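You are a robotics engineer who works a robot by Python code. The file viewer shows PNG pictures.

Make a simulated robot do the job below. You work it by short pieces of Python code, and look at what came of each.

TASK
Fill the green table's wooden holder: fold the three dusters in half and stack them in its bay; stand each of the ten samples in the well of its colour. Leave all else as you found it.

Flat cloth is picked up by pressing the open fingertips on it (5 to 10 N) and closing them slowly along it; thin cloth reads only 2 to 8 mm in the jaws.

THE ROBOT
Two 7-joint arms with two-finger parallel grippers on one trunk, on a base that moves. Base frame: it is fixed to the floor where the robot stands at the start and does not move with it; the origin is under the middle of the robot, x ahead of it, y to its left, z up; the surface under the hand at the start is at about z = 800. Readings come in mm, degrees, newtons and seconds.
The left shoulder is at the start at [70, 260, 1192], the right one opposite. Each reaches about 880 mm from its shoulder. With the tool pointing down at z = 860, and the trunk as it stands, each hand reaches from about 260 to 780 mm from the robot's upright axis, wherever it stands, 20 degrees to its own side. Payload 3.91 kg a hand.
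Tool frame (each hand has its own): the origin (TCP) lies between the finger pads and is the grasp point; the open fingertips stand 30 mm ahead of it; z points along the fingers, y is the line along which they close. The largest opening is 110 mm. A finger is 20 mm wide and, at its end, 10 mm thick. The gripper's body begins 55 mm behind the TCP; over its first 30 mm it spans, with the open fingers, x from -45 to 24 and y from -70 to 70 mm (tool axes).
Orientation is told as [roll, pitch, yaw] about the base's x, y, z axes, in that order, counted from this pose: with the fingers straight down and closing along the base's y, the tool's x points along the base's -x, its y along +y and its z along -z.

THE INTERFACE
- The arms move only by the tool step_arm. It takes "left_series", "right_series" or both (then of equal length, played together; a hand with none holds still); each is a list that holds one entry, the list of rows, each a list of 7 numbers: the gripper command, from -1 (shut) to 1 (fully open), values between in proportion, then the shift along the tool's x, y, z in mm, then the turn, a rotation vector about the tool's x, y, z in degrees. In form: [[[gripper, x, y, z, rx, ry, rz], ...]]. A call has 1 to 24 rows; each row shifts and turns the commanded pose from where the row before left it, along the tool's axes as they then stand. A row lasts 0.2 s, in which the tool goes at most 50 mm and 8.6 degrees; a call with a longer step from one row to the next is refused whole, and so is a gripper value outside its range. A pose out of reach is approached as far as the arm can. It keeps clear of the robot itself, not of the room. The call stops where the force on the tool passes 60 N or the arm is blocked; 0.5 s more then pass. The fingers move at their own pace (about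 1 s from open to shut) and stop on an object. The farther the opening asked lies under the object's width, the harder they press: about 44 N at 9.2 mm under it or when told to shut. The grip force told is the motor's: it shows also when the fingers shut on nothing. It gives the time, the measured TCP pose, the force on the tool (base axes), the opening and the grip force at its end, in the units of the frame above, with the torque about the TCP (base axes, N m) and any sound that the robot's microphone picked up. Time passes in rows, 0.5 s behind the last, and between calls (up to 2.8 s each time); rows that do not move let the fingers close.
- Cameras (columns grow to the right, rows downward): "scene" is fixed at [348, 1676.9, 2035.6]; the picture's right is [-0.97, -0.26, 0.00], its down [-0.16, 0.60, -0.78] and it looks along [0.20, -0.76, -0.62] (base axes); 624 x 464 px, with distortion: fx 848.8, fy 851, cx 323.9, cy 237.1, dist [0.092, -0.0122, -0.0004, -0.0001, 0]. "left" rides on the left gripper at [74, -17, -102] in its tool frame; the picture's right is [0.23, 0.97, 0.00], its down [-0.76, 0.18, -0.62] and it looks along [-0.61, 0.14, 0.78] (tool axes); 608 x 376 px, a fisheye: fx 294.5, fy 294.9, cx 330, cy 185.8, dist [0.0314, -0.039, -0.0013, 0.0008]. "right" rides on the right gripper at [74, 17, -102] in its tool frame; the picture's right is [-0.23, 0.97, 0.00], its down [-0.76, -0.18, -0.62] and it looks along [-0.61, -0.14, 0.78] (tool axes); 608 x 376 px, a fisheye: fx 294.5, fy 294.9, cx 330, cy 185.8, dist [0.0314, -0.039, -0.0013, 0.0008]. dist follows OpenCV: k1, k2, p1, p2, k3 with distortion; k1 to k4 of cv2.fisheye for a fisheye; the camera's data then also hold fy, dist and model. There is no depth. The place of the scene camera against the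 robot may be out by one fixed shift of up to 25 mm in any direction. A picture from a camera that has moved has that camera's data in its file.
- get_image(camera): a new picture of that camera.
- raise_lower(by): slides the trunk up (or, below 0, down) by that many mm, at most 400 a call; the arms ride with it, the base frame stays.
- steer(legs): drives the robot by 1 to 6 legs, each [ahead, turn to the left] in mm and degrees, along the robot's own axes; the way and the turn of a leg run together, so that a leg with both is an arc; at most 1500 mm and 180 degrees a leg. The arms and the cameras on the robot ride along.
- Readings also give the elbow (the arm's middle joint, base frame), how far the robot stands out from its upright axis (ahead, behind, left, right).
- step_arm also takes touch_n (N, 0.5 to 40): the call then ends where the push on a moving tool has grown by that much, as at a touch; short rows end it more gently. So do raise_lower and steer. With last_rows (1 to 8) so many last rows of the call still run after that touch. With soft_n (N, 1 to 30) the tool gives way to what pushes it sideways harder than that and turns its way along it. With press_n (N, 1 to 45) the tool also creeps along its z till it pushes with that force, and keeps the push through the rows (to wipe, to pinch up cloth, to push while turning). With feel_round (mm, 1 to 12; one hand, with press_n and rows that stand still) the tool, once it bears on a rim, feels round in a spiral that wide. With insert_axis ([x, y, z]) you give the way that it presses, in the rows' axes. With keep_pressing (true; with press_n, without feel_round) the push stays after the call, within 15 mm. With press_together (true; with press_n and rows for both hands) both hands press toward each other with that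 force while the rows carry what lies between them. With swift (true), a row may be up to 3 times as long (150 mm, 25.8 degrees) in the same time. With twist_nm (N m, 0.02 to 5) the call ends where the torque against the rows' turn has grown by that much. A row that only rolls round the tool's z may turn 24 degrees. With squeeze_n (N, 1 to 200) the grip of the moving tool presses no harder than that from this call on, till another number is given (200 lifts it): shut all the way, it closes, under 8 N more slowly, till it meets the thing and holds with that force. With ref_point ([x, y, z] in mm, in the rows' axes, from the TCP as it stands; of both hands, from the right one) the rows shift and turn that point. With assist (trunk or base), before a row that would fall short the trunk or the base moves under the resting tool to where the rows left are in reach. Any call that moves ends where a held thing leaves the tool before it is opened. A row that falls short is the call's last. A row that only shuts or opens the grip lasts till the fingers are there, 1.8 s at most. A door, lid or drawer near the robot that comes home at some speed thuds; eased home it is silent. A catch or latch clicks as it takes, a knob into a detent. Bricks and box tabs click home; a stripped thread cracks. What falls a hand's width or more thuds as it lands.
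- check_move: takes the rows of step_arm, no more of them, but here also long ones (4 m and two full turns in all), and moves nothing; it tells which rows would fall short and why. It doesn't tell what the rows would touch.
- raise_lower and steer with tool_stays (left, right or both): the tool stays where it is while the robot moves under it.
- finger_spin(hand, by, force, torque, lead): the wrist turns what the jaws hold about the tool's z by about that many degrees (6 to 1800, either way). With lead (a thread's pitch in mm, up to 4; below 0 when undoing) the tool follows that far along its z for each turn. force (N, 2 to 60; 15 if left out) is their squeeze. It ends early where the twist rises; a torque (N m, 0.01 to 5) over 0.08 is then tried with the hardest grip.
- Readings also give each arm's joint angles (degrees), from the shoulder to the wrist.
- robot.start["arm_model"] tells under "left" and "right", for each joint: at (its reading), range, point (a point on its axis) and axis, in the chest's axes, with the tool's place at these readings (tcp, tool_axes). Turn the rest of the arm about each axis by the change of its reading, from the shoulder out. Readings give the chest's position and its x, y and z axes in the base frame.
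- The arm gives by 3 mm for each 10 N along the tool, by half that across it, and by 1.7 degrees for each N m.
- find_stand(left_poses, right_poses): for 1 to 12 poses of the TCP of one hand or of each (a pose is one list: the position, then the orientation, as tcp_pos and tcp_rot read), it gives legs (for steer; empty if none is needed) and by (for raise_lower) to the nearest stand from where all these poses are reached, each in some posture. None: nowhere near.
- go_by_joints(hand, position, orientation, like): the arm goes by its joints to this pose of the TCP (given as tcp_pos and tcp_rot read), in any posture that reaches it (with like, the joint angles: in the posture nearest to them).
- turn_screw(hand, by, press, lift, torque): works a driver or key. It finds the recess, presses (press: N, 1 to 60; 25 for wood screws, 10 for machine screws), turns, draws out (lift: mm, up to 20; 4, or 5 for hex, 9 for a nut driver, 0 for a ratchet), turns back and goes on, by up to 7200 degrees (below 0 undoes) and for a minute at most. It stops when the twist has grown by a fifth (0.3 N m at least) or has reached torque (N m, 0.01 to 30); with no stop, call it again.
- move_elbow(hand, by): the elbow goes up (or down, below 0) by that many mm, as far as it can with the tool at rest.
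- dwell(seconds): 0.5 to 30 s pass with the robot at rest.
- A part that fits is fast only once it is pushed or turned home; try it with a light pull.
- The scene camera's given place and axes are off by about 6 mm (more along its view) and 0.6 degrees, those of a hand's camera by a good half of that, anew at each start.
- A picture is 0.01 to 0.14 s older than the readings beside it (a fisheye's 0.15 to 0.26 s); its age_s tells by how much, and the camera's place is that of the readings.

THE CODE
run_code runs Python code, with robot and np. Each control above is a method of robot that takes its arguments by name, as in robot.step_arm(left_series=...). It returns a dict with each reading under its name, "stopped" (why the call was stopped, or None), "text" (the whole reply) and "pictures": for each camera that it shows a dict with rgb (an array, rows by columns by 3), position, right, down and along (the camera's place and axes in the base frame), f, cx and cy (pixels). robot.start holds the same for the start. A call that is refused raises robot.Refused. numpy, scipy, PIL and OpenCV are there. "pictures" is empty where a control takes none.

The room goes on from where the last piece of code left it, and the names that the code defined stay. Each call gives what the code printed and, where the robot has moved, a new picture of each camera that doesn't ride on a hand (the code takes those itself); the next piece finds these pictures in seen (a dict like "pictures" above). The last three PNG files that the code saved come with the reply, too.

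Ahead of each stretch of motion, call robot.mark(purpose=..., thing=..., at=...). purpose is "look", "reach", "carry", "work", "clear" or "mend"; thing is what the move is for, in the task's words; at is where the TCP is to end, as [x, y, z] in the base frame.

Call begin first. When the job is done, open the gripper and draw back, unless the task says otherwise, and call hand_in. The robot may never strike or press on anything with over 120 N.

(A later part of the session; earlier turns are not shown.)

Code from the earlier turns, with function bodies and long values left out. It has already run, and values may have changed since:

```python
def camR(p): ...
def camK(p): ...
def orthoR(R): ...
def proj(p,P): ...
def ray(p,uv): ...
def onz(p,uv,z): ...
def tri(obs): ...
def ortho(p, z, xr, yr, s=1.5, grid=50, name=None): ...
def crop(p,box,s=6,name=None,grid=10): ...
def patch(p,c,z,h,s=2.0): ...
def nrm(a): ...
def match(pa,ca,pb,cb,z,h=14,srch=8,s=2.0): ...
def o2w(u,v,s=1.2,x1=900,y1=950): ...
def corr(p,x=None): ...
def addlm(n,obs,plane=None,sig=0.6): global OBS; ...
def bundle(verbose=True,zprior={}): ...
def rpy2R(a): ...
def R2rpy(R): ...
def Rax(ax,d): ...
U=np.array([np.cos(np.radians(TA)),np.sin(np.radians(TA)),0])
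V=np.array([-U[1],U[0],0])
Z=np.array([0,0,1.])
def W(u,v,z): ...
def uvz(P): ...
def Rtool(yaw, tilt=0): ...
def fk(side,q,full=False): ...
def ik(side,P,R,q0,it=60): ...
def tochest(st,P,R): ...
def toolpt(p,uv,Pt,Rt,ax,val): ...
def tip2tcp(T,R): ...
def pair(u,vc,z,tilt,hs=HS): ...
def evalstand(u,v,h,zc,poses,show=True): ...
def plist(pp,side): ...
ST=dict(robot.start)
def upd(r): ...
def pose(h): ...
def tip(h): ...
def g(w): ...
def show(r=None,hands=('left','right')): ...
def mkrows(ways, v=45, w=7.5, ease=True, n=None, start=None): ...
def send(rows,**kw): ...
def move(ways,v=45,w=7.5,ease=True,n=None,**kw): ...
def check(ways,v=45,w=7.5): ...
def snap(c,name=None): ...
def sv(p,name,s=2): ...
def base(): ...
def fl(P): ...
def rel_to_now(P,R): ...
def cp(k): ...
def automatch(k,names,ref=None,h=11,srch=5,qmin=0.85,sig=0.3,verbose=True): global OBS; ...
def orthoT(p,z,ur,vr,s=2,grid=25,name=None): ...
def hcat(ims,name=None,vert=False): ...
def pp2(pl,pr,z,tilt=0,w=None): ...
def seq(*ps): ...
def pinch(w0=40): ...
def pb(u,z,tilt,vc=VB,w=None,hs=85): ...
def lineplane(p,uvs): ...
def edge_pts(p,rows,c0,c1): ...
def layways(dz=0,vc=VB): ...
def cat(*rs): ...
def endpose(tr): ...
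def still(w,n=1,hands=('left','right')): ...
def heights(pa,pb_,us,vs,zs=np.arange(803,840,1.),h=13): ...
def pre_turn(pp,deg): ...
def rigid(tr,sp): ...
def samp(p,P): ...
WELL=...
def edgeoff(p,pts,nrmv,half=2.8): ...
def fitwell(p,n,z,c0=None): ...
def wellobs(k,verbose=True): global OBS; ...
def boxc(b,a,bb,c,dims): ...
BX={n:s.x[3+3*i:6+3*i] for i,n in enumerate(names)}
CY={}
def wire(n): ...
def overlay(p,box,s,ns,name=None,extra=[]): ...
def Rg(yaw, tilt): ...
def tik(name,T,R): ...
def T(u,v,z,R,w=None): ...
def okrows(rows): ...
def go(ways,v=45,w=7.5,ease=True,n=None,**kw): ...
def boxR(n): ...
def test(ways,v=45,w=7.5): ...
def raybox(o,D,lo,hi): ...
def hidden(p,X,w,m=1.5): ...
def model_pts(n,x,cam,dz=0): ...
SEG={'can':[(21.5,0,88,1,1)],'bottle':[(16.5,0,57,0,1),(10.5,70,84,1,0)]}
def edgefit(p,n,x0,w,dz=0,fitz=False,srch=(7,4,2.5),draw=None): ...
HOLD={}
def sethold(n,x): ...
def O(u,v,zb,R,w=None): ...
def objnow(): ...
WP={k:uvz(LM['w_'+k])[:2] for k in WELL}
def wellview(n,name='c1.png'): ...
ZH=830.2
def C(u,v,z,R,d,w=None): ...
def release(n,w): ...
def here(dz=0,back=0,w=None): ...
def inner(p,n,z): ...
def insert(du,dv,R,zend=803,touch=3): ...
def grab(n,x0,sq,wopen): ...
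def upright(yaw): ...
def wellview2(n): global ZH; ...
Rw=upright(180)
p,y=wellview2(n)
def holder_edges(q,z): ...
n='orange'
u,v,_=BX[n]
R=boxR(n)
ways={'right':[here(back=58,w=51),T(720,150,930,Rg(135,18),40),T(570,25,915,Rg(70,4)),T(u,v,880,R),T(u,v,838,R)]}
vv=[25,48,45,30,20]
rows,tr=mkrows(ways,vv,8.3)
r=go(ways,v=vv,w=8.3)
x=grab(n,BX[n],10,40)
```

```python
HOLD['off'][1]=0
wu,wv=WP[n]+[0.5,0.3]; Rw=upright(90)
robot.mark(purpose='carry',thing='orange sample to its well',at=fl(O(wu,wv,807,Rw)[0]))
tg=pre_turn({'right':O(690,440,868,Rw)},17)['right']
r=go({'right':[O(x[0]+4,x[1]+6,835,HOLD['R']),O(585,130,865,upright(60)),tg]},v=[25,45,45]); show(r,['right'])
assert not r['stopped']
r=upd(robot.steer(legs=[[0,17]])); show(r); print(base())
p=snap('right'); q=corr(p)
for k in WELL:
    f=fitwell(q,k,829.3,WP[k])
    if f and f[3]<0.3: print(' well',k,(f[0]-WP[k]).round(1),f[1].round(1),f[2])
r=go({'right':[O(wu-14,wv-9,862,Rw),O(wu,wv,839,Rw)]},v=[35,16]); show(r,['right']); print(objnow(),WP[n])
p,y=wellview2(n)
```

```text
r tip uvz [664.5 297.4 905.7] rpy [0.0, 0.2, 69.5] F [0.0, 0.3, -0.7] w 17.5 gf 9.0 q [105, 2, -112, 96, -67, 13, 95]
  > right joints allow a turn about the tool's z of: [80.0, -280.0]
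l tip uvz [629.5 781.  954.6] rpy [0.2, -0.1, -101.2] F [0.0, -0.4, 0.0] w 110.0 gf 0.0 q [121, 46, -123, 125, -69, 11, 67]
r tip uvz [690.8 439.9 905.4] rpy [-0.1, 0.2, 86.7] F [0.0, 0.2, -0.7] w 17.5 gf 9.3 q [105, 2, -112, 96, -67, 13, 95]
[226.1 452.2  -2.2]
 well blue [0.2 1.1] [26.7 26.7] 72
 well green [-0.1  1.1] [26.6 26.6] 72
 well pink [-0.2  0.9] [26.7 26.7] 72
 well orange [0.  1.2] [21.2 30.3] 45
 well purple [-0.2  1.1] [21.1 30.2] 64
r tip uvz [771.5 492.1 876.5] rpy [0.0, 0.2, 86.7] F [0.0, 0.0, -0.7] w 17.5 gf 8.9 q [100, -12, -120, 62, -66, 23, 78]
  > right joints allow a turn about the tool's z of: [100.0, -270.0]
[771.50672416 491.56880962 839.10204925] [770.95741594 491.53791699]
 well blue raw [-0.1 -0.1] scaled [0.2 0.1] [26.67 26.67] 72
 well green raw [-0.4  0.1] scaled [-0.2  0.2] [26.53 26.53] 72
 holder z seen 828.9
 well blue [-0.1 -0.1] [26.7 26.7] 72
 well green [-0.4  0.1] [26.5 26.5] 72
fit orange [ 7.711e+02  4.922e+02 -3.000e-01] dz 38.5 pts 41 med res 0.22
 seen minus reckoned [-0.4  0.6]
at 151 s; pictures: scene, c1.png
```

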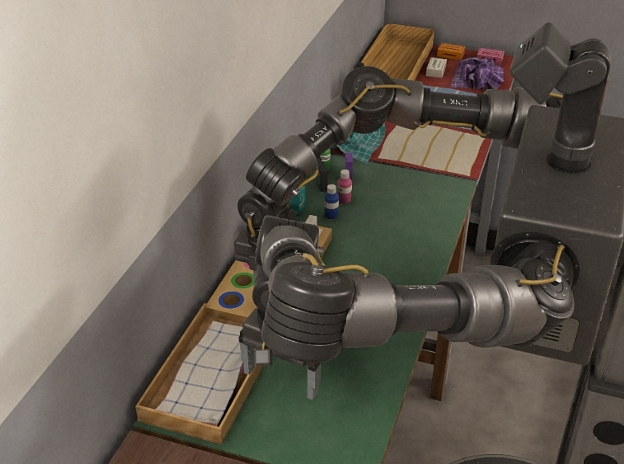

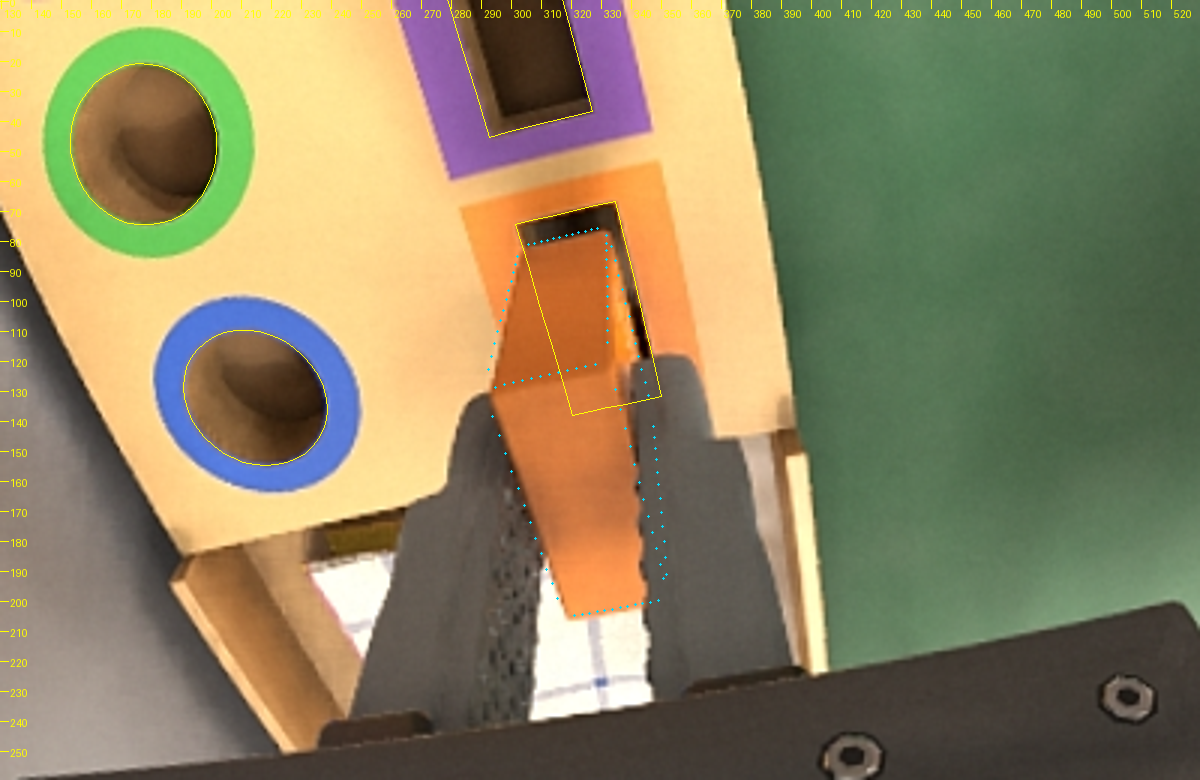

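```python
r=insert(-0.2,-0.4,Rw)
assert objnow()[2]<811
sv(snap('right'),'r0.png')
n='purple'; u,v,_=BX[n]; R=boxR(n)
ways={'right':[here(40,w=32),T(750,380,920,Rg(92,0),38),T(758,40,925,Rg(104,0)),T(u,v+6,898,R),T(u,v,870,R),T(u,v,838,R)]}; vv=[25,45,48,42,28,20]
rows,tr=mkrows(ways,vv); print(len(rows['right'])); okrows(rows)
r=release('orange',32)
robot.mark(purpose='reach',thing='purple sample',at=fl(T(u,v,838,R)[0]))
r=go(ways,v=vv); show(r,['right'])
assert not r['stopped']
x=grab(n,BX[n],10,38)
sv(snap('right'),'r.png')
```

```text
STOPPED: stopped in row 8 (right hand): the force on the tool changed by as much as was asked; the commanded pose now lies on the row's line, as far along as the tool got
r tip uvz [771.2 492.2 845.6] rpy [0.1, -0.3, 87.2] F [0.5, 0.3, 0.4] w 17.5 gf 8.9 q [97, -12, -120, 61, -64, 21, 76]
  > right joints allow a turn about the tool's z of: [110.0, -270.0]
  > stopped in row 8 (right hand): the force on the tool changed by as much as was asked; the commanded pose now lies on the row's line, as far along as the tool got
base at [771.1 491.9 808.2] [-0.02, -0.01, 0.02]
21
r tip uvz [768.9 -70.9 838.8] rpy [-0.2, 0.1, 106.6] F [0.1, 0.3, -0.3] w 37.4 gf 0.0 q [98, 49, -123, 65, -67, 16, -1]
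  > right joints allow a turn about the tool's z of: [180.0, -180.0]
fit purple [769.7 -72.4  18.1] dz 0 pts 68 med res 0.49
before closing, base in tool [ 1.6 -0.2 68.2]
r tip uvz [768.7 -70.7 838.9] rpy [-0.1, 0.0, 106.6] F [0.2, 0.0, 0.1] w 17.4 gf 12.0 q [98, 49, -123, 65, -67, 16, -1]
  > right joints allow a turn about the tool's z of: [180.0, -180.0]
fit purple [768.2 -70.5  20. ] dz 0 pts 32 med res 0.21
base of purple in tool [-0.4  0.5 68.3]
at 160 s; pictures: scene, r0.png, g.png, r.png
```

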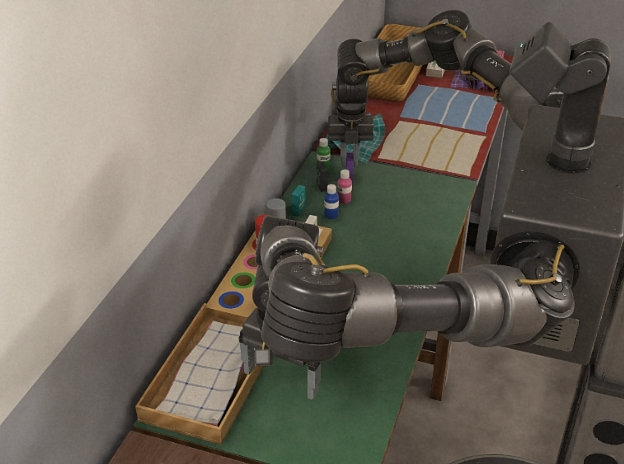

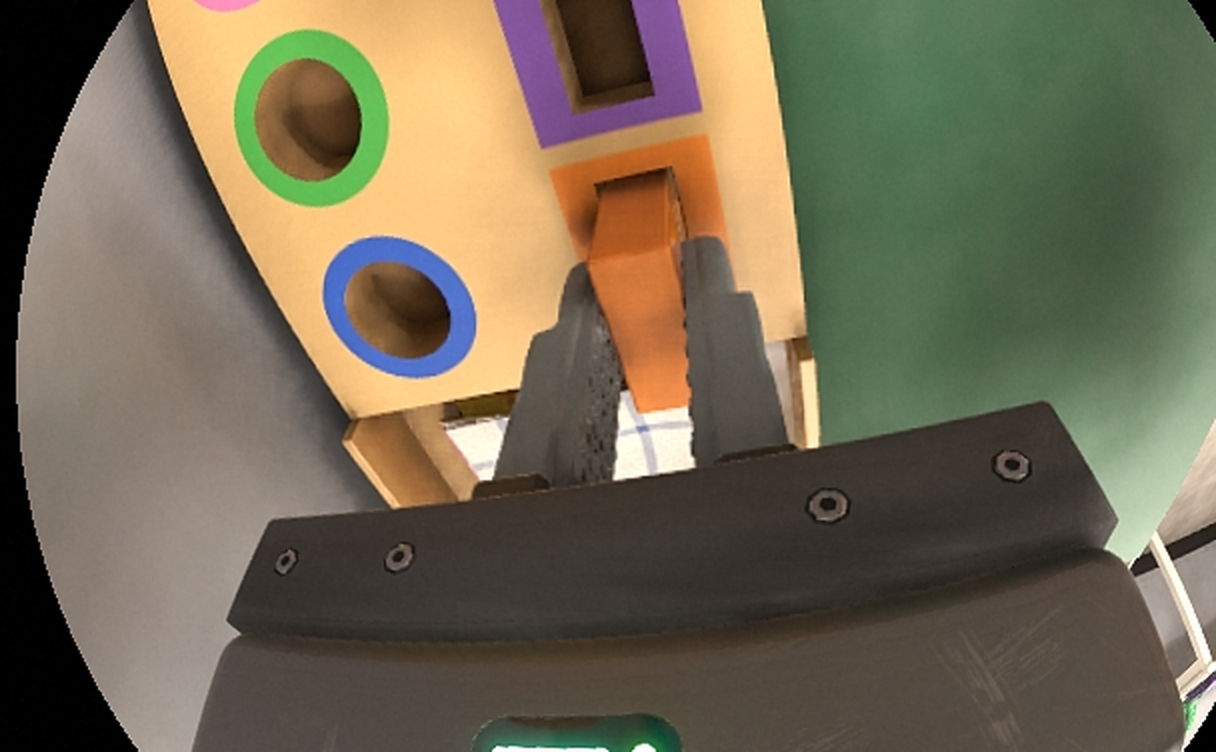

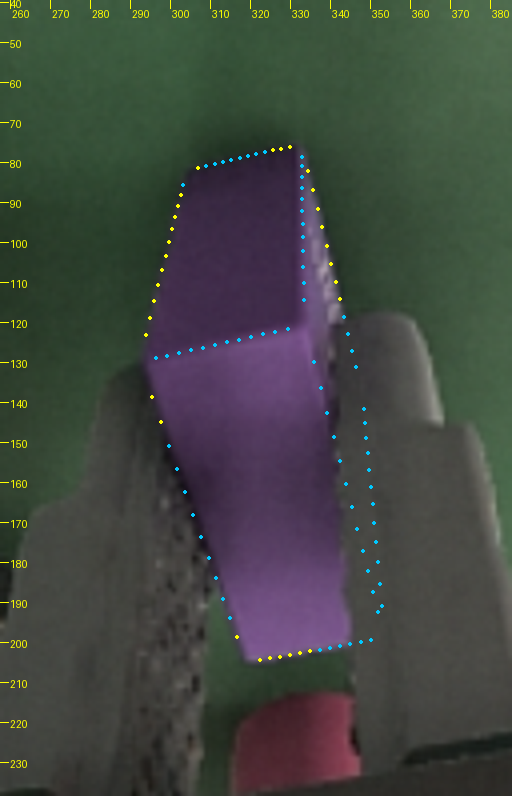

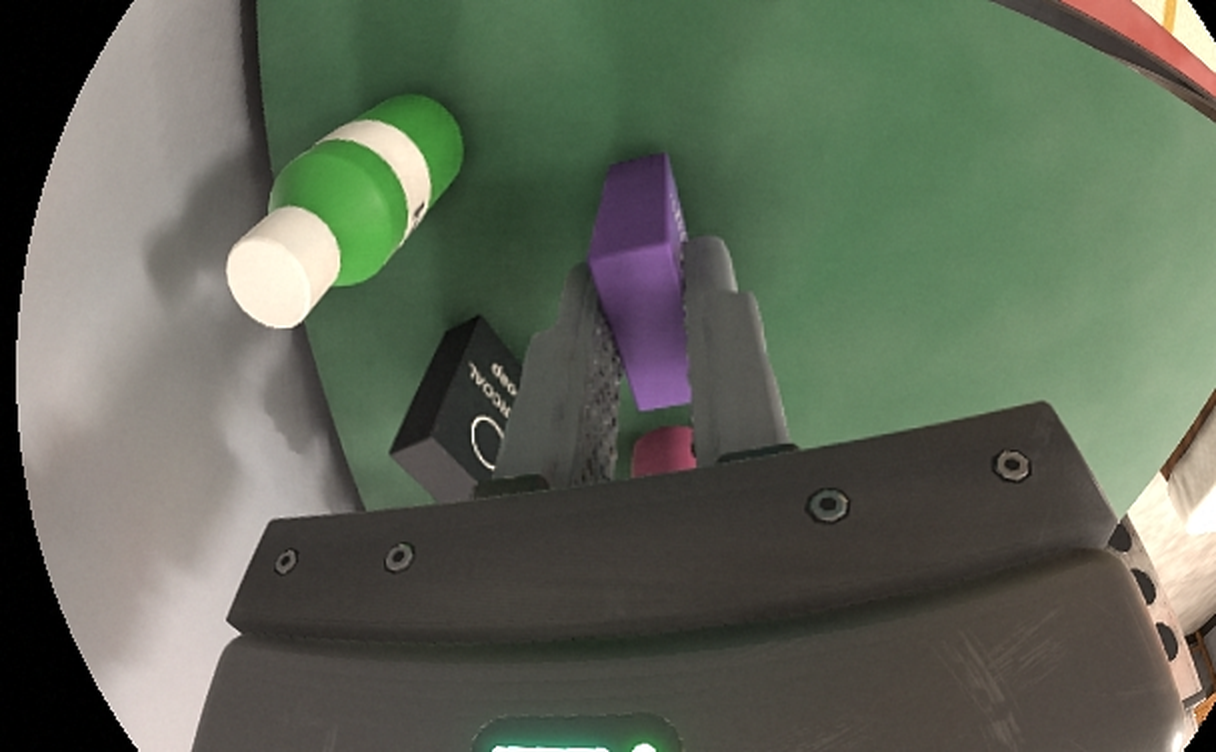

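```python
pg=snap('right'); xg,_=edgefit(corr(pg),'green',CY['green'][:2],ST['right_gripper_width']); edgefit(corr(pg),'green',xg,ST['right_gripper_width'],fitz=True,draw='g.png'); print(CY['green'])
def autocorr(n):
    p=snap('right'); q=corr(p); o=objnow(); z=829.3
    fs={k:fitwell(q,k,z,WP[k]) for k in WELL}; fs={k:f for k,f in fs.items() if f and f[3]<0.3 and f[2]>=35}
    ds={k:f[0]-WP[k] for k,f in fs.items()}
    wt={k:fs[k][2]/(30+np.linalg.norm(WP[k]-WP[n]))**3 for k in fs}
    d=sum(ds[k]*wt[k] for k in fs)/sum(wt.values()) if fs else np.zeros(2)
    global ZH; ZH=z
    p,out,y=wellview(n)
    c=WP[n]+d-y[:2]; print('well offset',d.round(1),'correction',c.round(1)); return c
HOLD['off'][1]=0.3
wu,wv=WP[n]+[0,0.3]; Rw=upright(90)
robot.mark(purpose='carry',thing='purple sample to its well',at=fl(O(wu,wv,807,Rw)[0]))
r=go({'right':[O(x[0],x[1],855,HOLD['R']),O(x[0]-3,x[1]+35,903,upright(107)),O(765,290,902,upright(94)),O(wu-1,wv-14,874,Rw),O(wu,wv,839,Rw)]},v=[25,38,48,40,18]); show(r,['right']); print(objnow(),WP[n])
c=autocorr(n)
```

```text
fit green [845.2 -90.9] dz 0 pts 68 med res 0.26
fit green [845.3 -90.8] dz -0.2 pts 68 med res 0.23
[845.33378063 -92.31948857 882.42512307]
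r tip uvz [769.9 425.3 876.4] rpy [-0.3, 0.2, 87.1] F [-0.1, 0.0, -0.9] w 17.4 gf 11.6 q [100, 0, -114, 74, -69, 15, 76]
  > right joints allow a turn about the tool's z of: [100.0, -270.0]
[769.77559717 425.63341137 838.09899883] [771.03275273 425.14030415]
 well green [-1.4 -0.4] [26.5 26.5] 72
 well pink [-1.5 -0.3] [26.6 26.6] 72
fit purple [ 7.695e+02  4.252e+02 -1.000e-01] dz 37.5 pts 41 med res 0.13
 seen minus reckoned [-0.2 -0.5]
well offset [-1.5 -0.4] correction [ 0.  -0.4]
at 165 s; pictures: scene, g.png, c1.png
```

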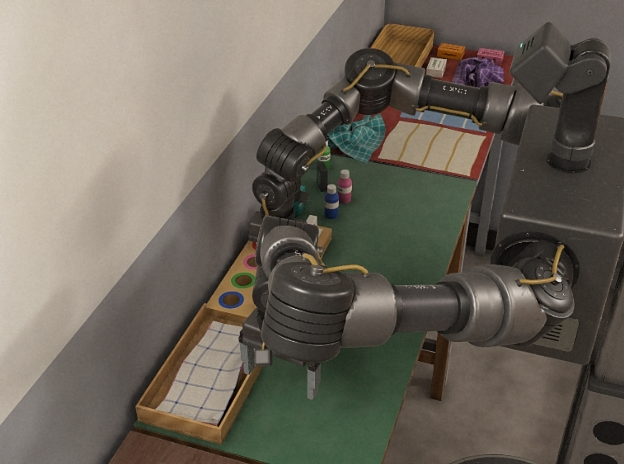

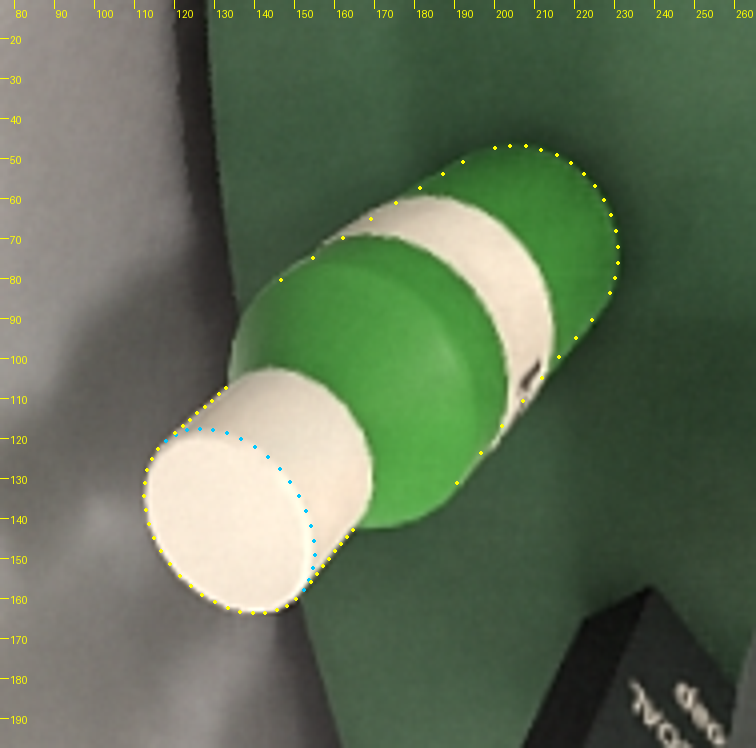

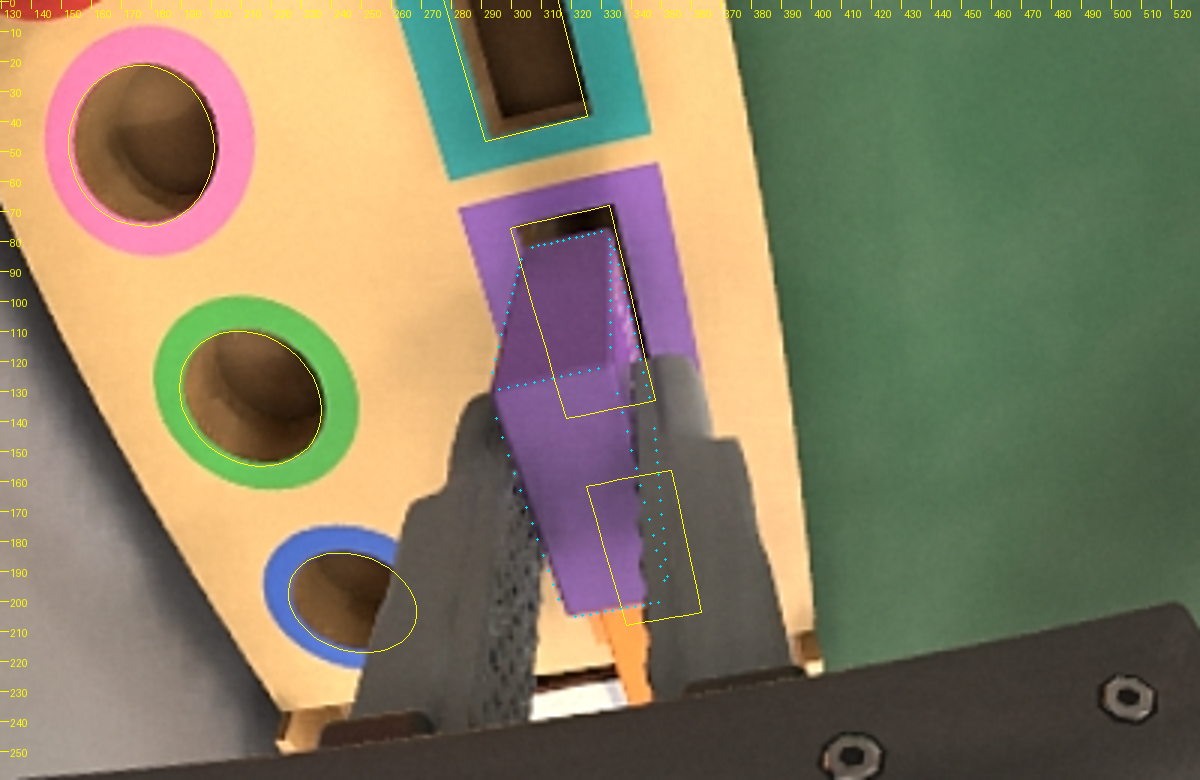

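```python
CY['green'][:2]=xg
r=insert(c[0],c[1],Rw)
assert objnow()[2]<811
sv(snap('right'),'r0.png')
n='black'; u,v,_=BX[n]; R=boxR(n)
ways={'right':[here(40,w=32),T(765,330,920,Rg(93,0),38),T(800,70,925,Rg(116,0)),T(u-1,v+4,898,R),T(u,v,870,R),T(u,v,838,R)]}; vv=[25,45,48,42,28,20]
rows,tr=mkrows(ways,vv); print(len(rows['right'])); okrows(rows)
r=release('purple',32)
robot.mark(purpose='reach',thing='black sample',at=fl(T(u,v,838,R)[0]))
r=go(ways,v=vv); show(r,['right'])
assert not r['stopped']
x=grab(n,BX[n],10,38)
sv(snap('right'),'r.png')
```

```text
STOPPED: stopped in row 8 (right hand): the force on the tool changed by as much as was asked; the commanded pose now lies on the row's line, as far along as the tool got
r tip uvz [770.4 425.7 846.8] rpy [-0.1, -0.3, 86.6] F [-0.1, 0.5, -0.2] w 17.4 gf 11.8 q [96, 0, -115, 72, -67, 13, 75]
  > right joints allow a turn about the tool's z of: [100.0, -260.0]
  > stopped in row 8 (right hand): the force on the tool changed by as much as was asked; the commanded pose now lies on the row's line, as far along as the tool got
base at [770.1 426.4 808.5] [-0.04, -0.03, 0.02]
17
r tip uvz [822.8  -7.  839.7] rpy [0.1, 0.1, 121.8] F [0.3, 0.3, -0.2] w 38.4 gf 0.0 q [96, 37, -126, 56, -65, 22, -12]
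  > right joints allow a turn about the tool's z of: [200.0, -170.0]
fit black [822.3  -4.6  32.4] dz 0 pts 63 med res 0.46
before closing, base in tool [-2.3 -1.  69.1]
r tip uvz [822.7  -7.8 839.4] rpy [0.1, 0.1, 121.8] F [-0.2, 0.5, 0.1] w 17.4 gf 11.2 q [96, 37, -126, 56, -65, 22, -12]
  > right joints allow a turn about the tool's z of: [200.0, -170.0]
fit black [822.2  -7.   34.5] dz 0 pts 37 med res 0.19
base of black in tool [-1.  -0.1 68.8]
at 173 s; pictures: scene, r0.png, g.png, r.png
```

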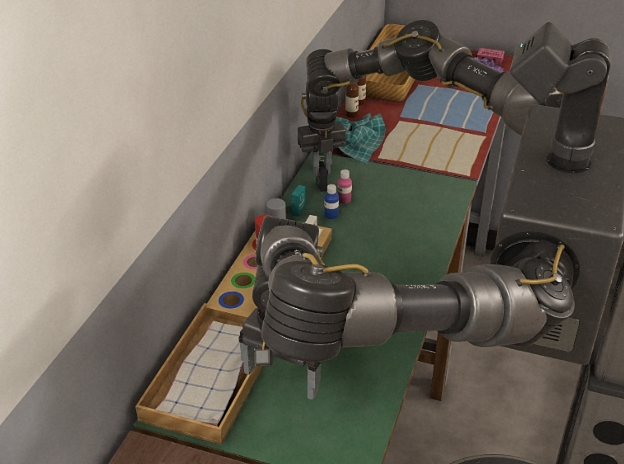

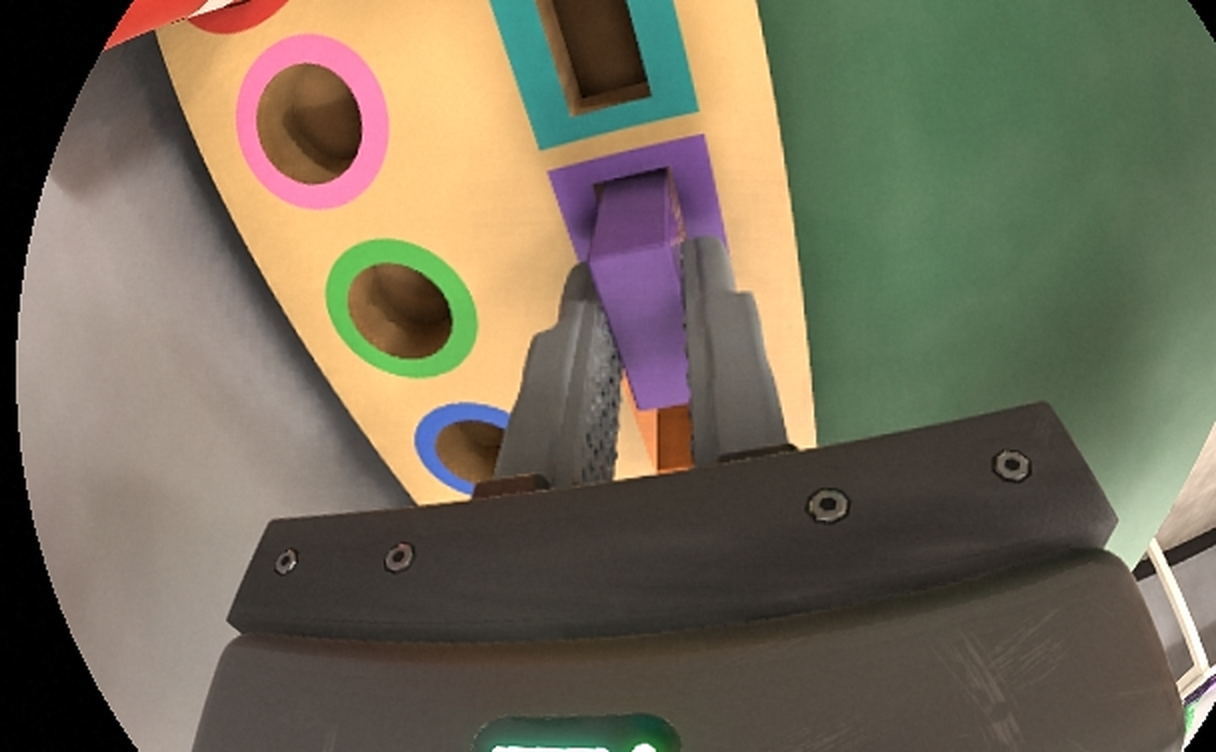

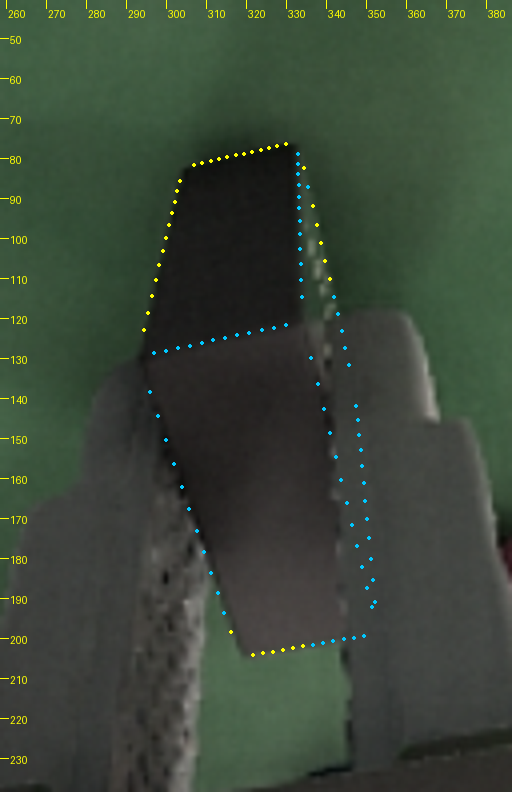

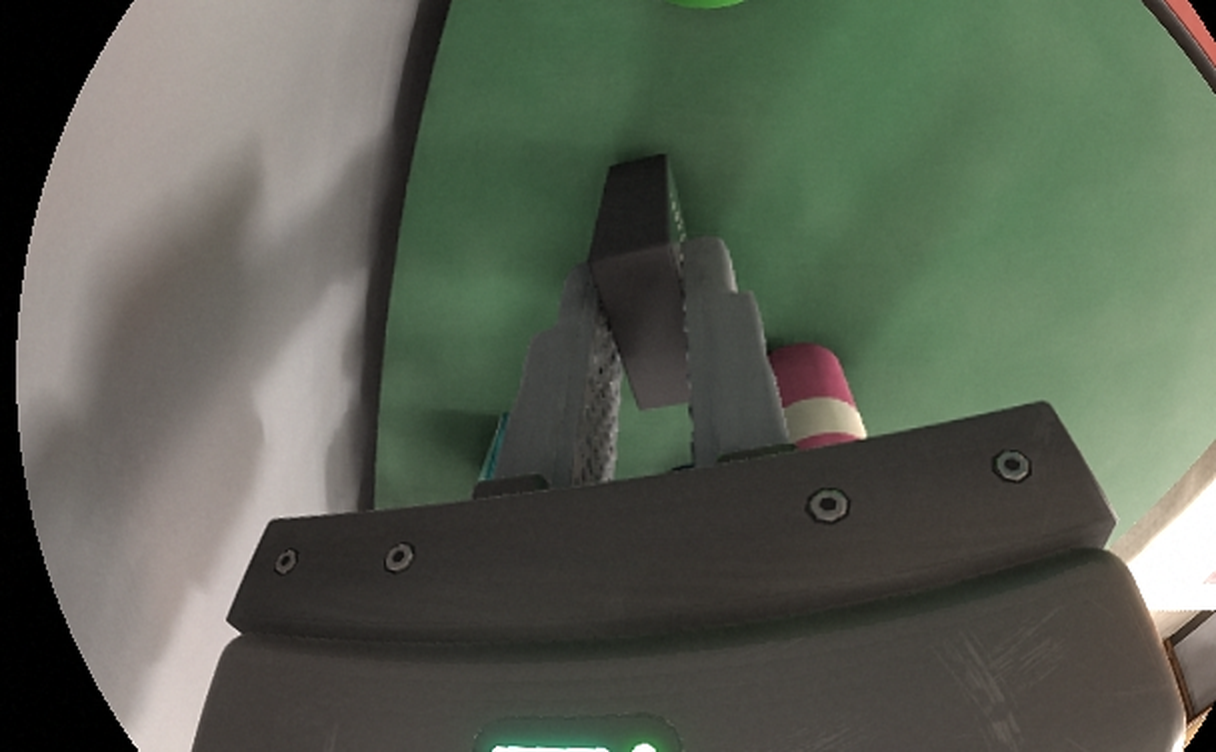

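```python
HOLD['off'][1]=0.2
wu,wv=WP[n]+[-0.3,0.2]; Rw=upright(90)
robot.mark(purpose='carry',thing='black sample to its well',at=fl(O(wu,wv,807,Rw)[0]))
r=go({'right':[O(x[0],x[1],855,HOLD['R']),O(x[0]-10,x[1]+35,903,upright(118)),O(774,225,905,upright(95)),O(wu,wv-3,880,Rw),O(wu,wv,839,Rw)]},v=[25,38,48,35,18]); show(r,['right']); print(objnow(),WP[n])
c=autocorr(n)
```

```text
r tip uvz [770.7 292.  877.3] rpy [0.1, 0.2, 86.8] F [0.0, 0.2, -0.7] w 17.4 gf 11.0 q [101, 18, -116, 87, -68, 12, 70]
  > right joints allow a turn about the tool's z of: [100.0, -250.0]
[770.41222666 292.85520882 838.49920168] [770.9445023  292.58407733]
 well grey [-1.9  0.8] [31.6 31.6] 27
fit black [7.702e+02 2.926e+02 2.000e-01] dz 37.9 pts 30 med res 0.15
 seen minus reckoned [-0.2 -0.3]
well offset [0. 0.] correction [0.7 0. ]
at 177 s; pictures: scene, c1.png
```

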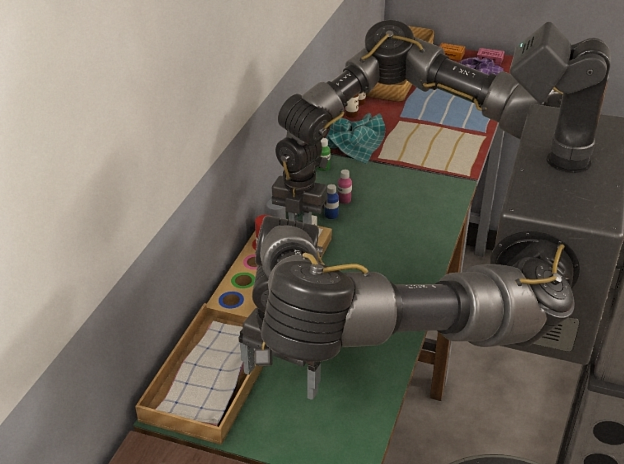

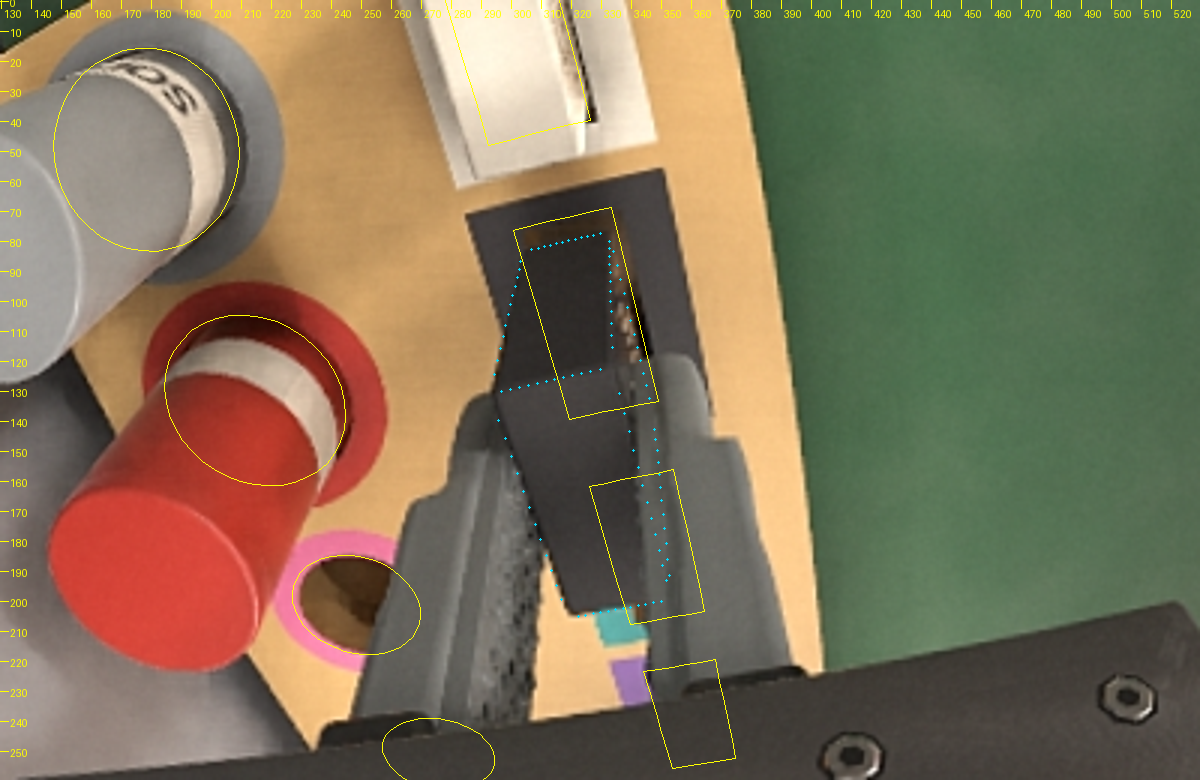

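```python
q=corr(snap('right'))
a=uvz(onz(q,(130+466/3-.5,214/3-.5),829.3)); b_=uvz(onz(q,(130+664/3-.5,169/3-.5),829.3)); cw=(a+b_)[:2]/2+[0,30.25]; print(a,b_,cw)
c=cw-np.array([770.2,292.6]); print(c)
assert np.abs(c).max()<2.5
r=insert(c[0],c[1],Rw)
sv(snap('right'),'r0.png')
```

```text
[789.99446285 262.98303084 829.3       ] [748.29422456 263.40799222 829.3       ] [769.14434371 293.44551153]
[-1.05565629  0.84551153]
STOPPED: stopped in row 8 (right hand): the force on the tool changed by as much as was asked; the commanded pose now lies on the row's line, as far along as the tool got
r tip uvz [769.7 293.3 847.3] rpy [0.1, 0.2, 86.8] F [0.3, 0.3, 0.1] w 17.4 gf 11.4 q [98, 18, -116, 86, -67, 9, 69]
  > right joints allow a turn about the tool's z of: [110.0, -250.0]
  > stopped in row 8 (right hand): the force on the tool changed by as much as was asked; the commanded pose now lies on the row's line, as far along as the tool got
base at [769.4 294.1 808.5] [-0.04, -0.02, 0.02]
at 179 s; pictures: scene, r0.png
```

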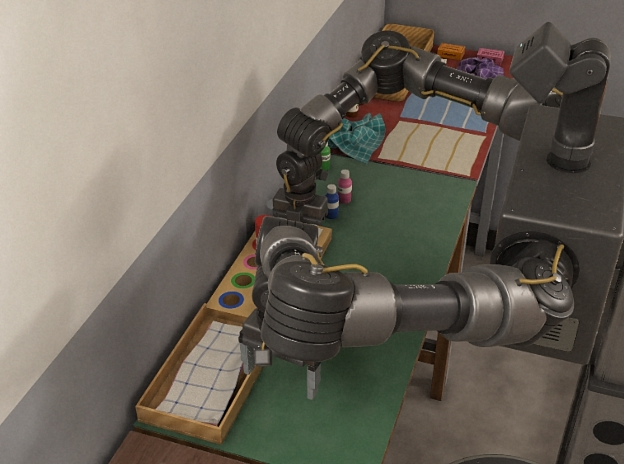

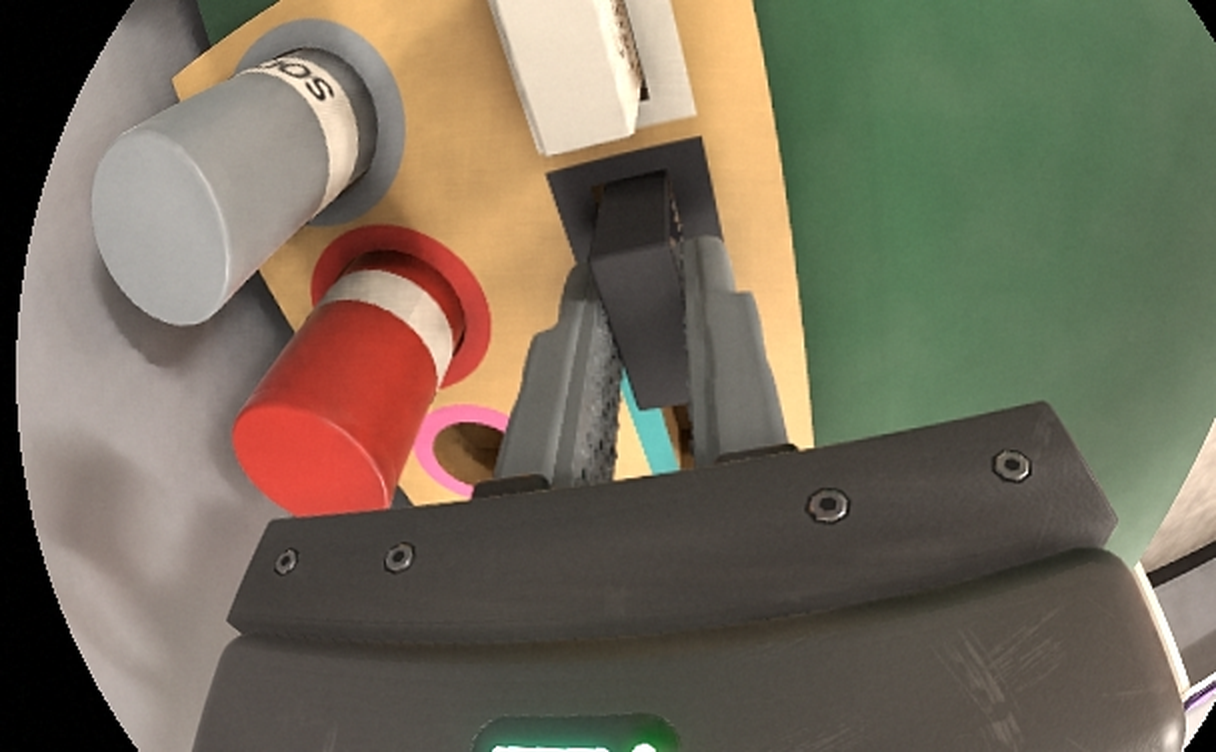

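```python
n='pink'; u,v=CY[n][:2]; R=Rg(175,28)
ways={'right':[here(40,w=32),T(735,210,925,Rg(118,9),54),C(u,v+8,848,Rg(172,27),-72),C(u,v,848,R,-45),C(u,v,848,R,13)]}; vv=[25,45,45,30,20]
rows,tr=mkrows(ways,vv,8.3); print(len(rows['right'])); okrows(rows)
r=release('black',32)
robot.mark(purpose='reach',thing='pink sample',at=fl(C(u,v,848,R,13)[0]))
r=go(ways,v=vv,w=8.3); show(r,['right'])
assert not r['stopped']
pR=snap('right'); sv(pR,'r0.png')
SEG['bottle']=[(16.6,0,57,1,1),(10.5,70,84,1,0)]
x=grab(n,(u,v),10,54)
sv(snap('right'),'r.png')
```

```text
22
r tip uvz [755.9  29.2 836. ] rpy [-0.4, 27.8, 171.6] F [0.2, -0.2, 0.6] w 54.4 gf 0.0 q [97, 62, -121, 109, -46, -26, -44]
  > right joints allow a turn about the tool's z of: [220.0, -130.0]
fit pink [749.4  31.3] dz 0 pts 75 med res 0.26
before closing, base in tool [-22.4  -1.3  58.2]
r tip uvz [756.4  28.9 835.6] rpy [-0.4, 27.8, 171.6] F [0.2, -0.2, 0.4] w 32.6 gf 10.0 q [97, 62, -121, 109, -46, -25, -44]
  > right joints allow a turn about the tool's z of: [220.0, -130.0]
fit pink [749.9  30.1] dz 0 pts 64 med res 0.42
base of pink in tool [-22.1  -0.4  57.9]
at 187 s; pictures: scene, r0.png, g.png, r.png
```

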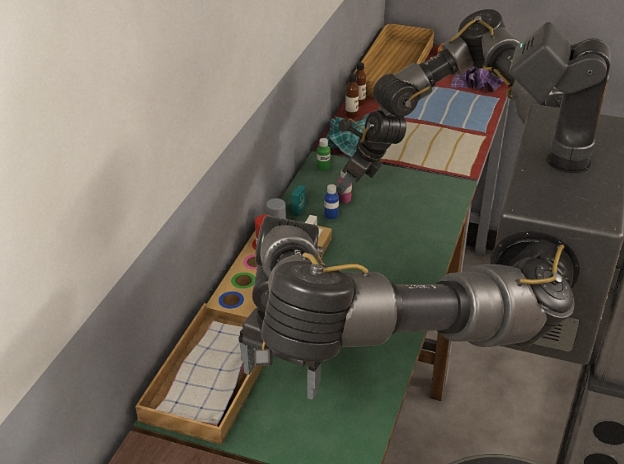

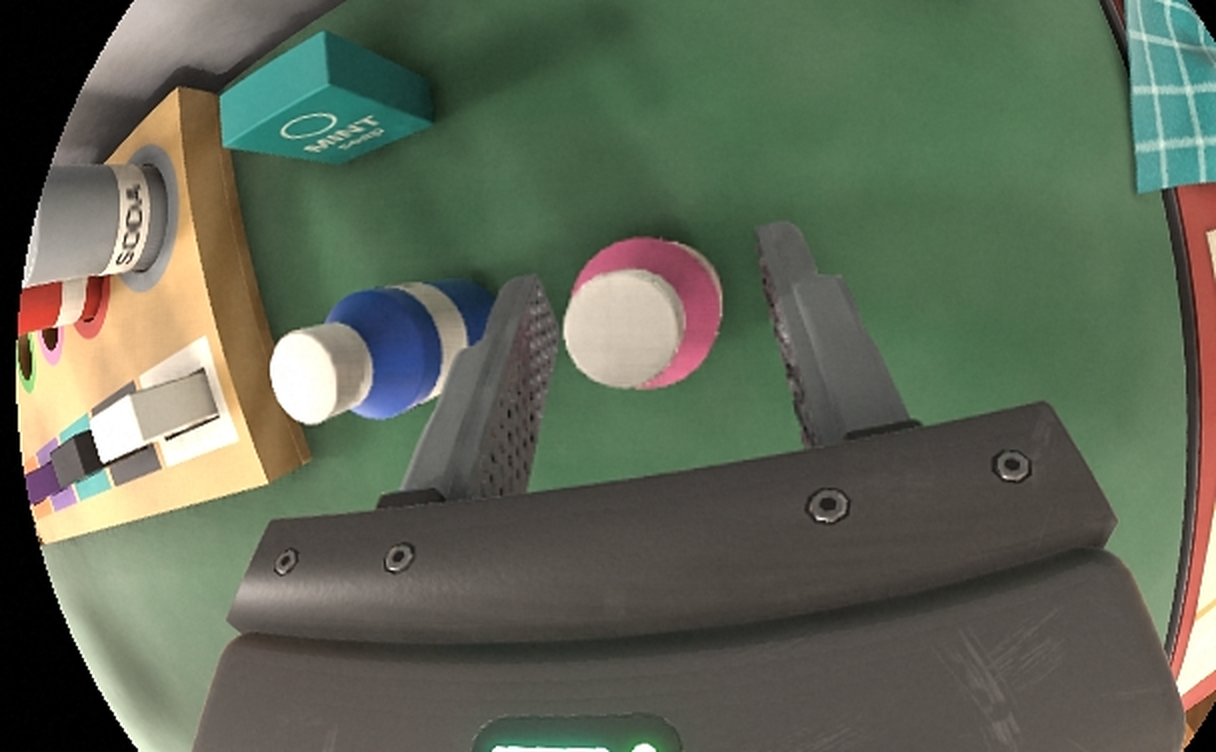

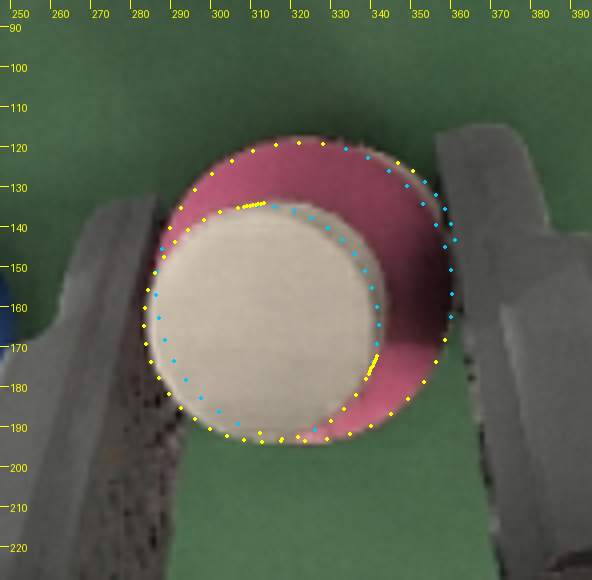

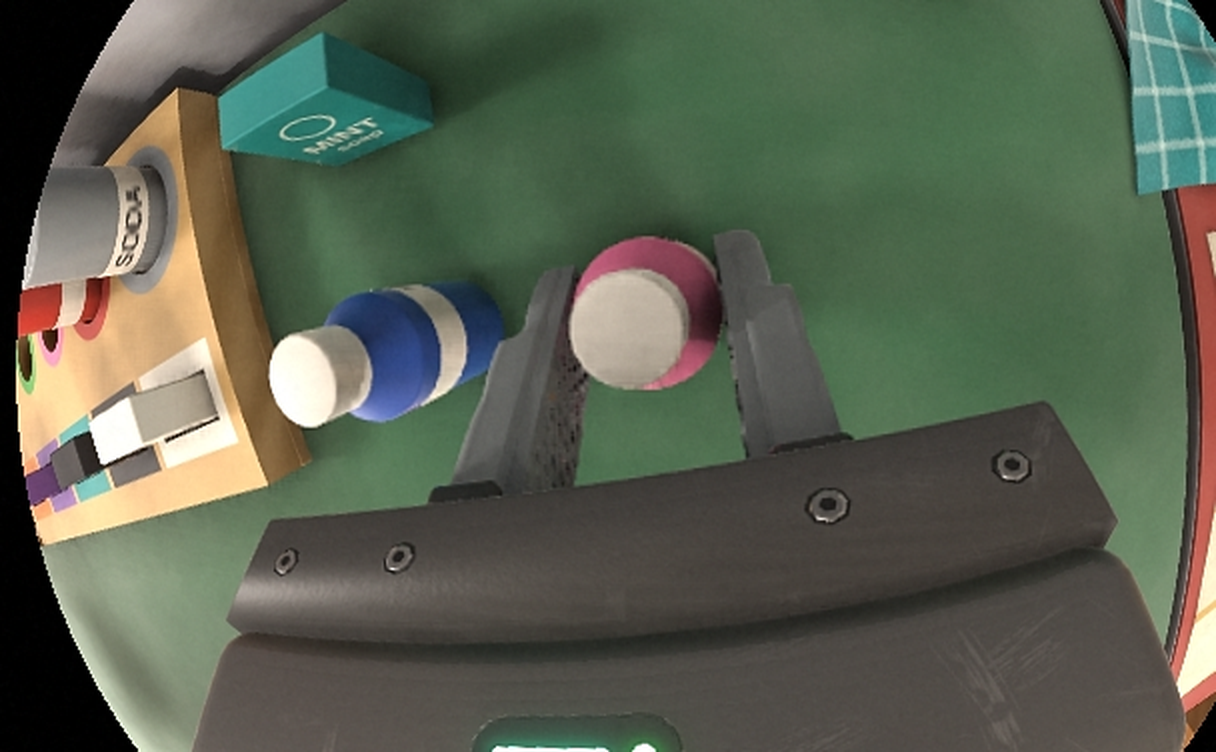

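```python
def carry_round(n,x,via):
    global Rw
    wu,wv=WP[n]+[-0.8,1.0]; Rw=upright(180)
    robot.mark(purpose='carry',thing=n+' sample to its well',at=fl(O(wu,wv,807,Rw)[0]))
    pts=[O(x[0],x[1],850,HOLD['R'])]+[O(a,b_,z,upright(yw)) for a,b_,z,yw in via]+[O(wu-3,wv-1,872,Rw),O(wu,wv,839,Rw)]
    r=go({'right':pts},v=[25,38]+[48]*(len(via)-2)+[42,30,18]); show(r,['right']); print(objnow(),WP[n])
    assert not r['stopped']
    return autocorr(n)
c=carry_round(n,x,[(750,50,902,175),(772,270,908,178),(828,350,900,180)])
```

```text
r tip uvz [858.4 360.1 873.2] rpy [0.0, 27.8, 177.0] F [0.2, -0.2, 0.0] w 32.5 gf 9.1 q [98, 11, -116, 86, -60, -18, -15]
  > right joints allow a turn about the tool's z of: [200.0, -170.0]
[851.76656832 360.46899268 838.19648621] [854.3374212 358.8670418]
 well blue [-1.2  1.8] [26.7 26.7] 72
 well red [-1.5  1.4] [31.8 31.8] 28
fit pink [851.6 361.2] dz 37.6 pts 64 med res 0.59
 seen minus reckoned [-0.2  0.7]
well offset [-1.2  1.9] correction [ 1.6 -0.4]
at 191 s; pictures: scene, c1.png
```

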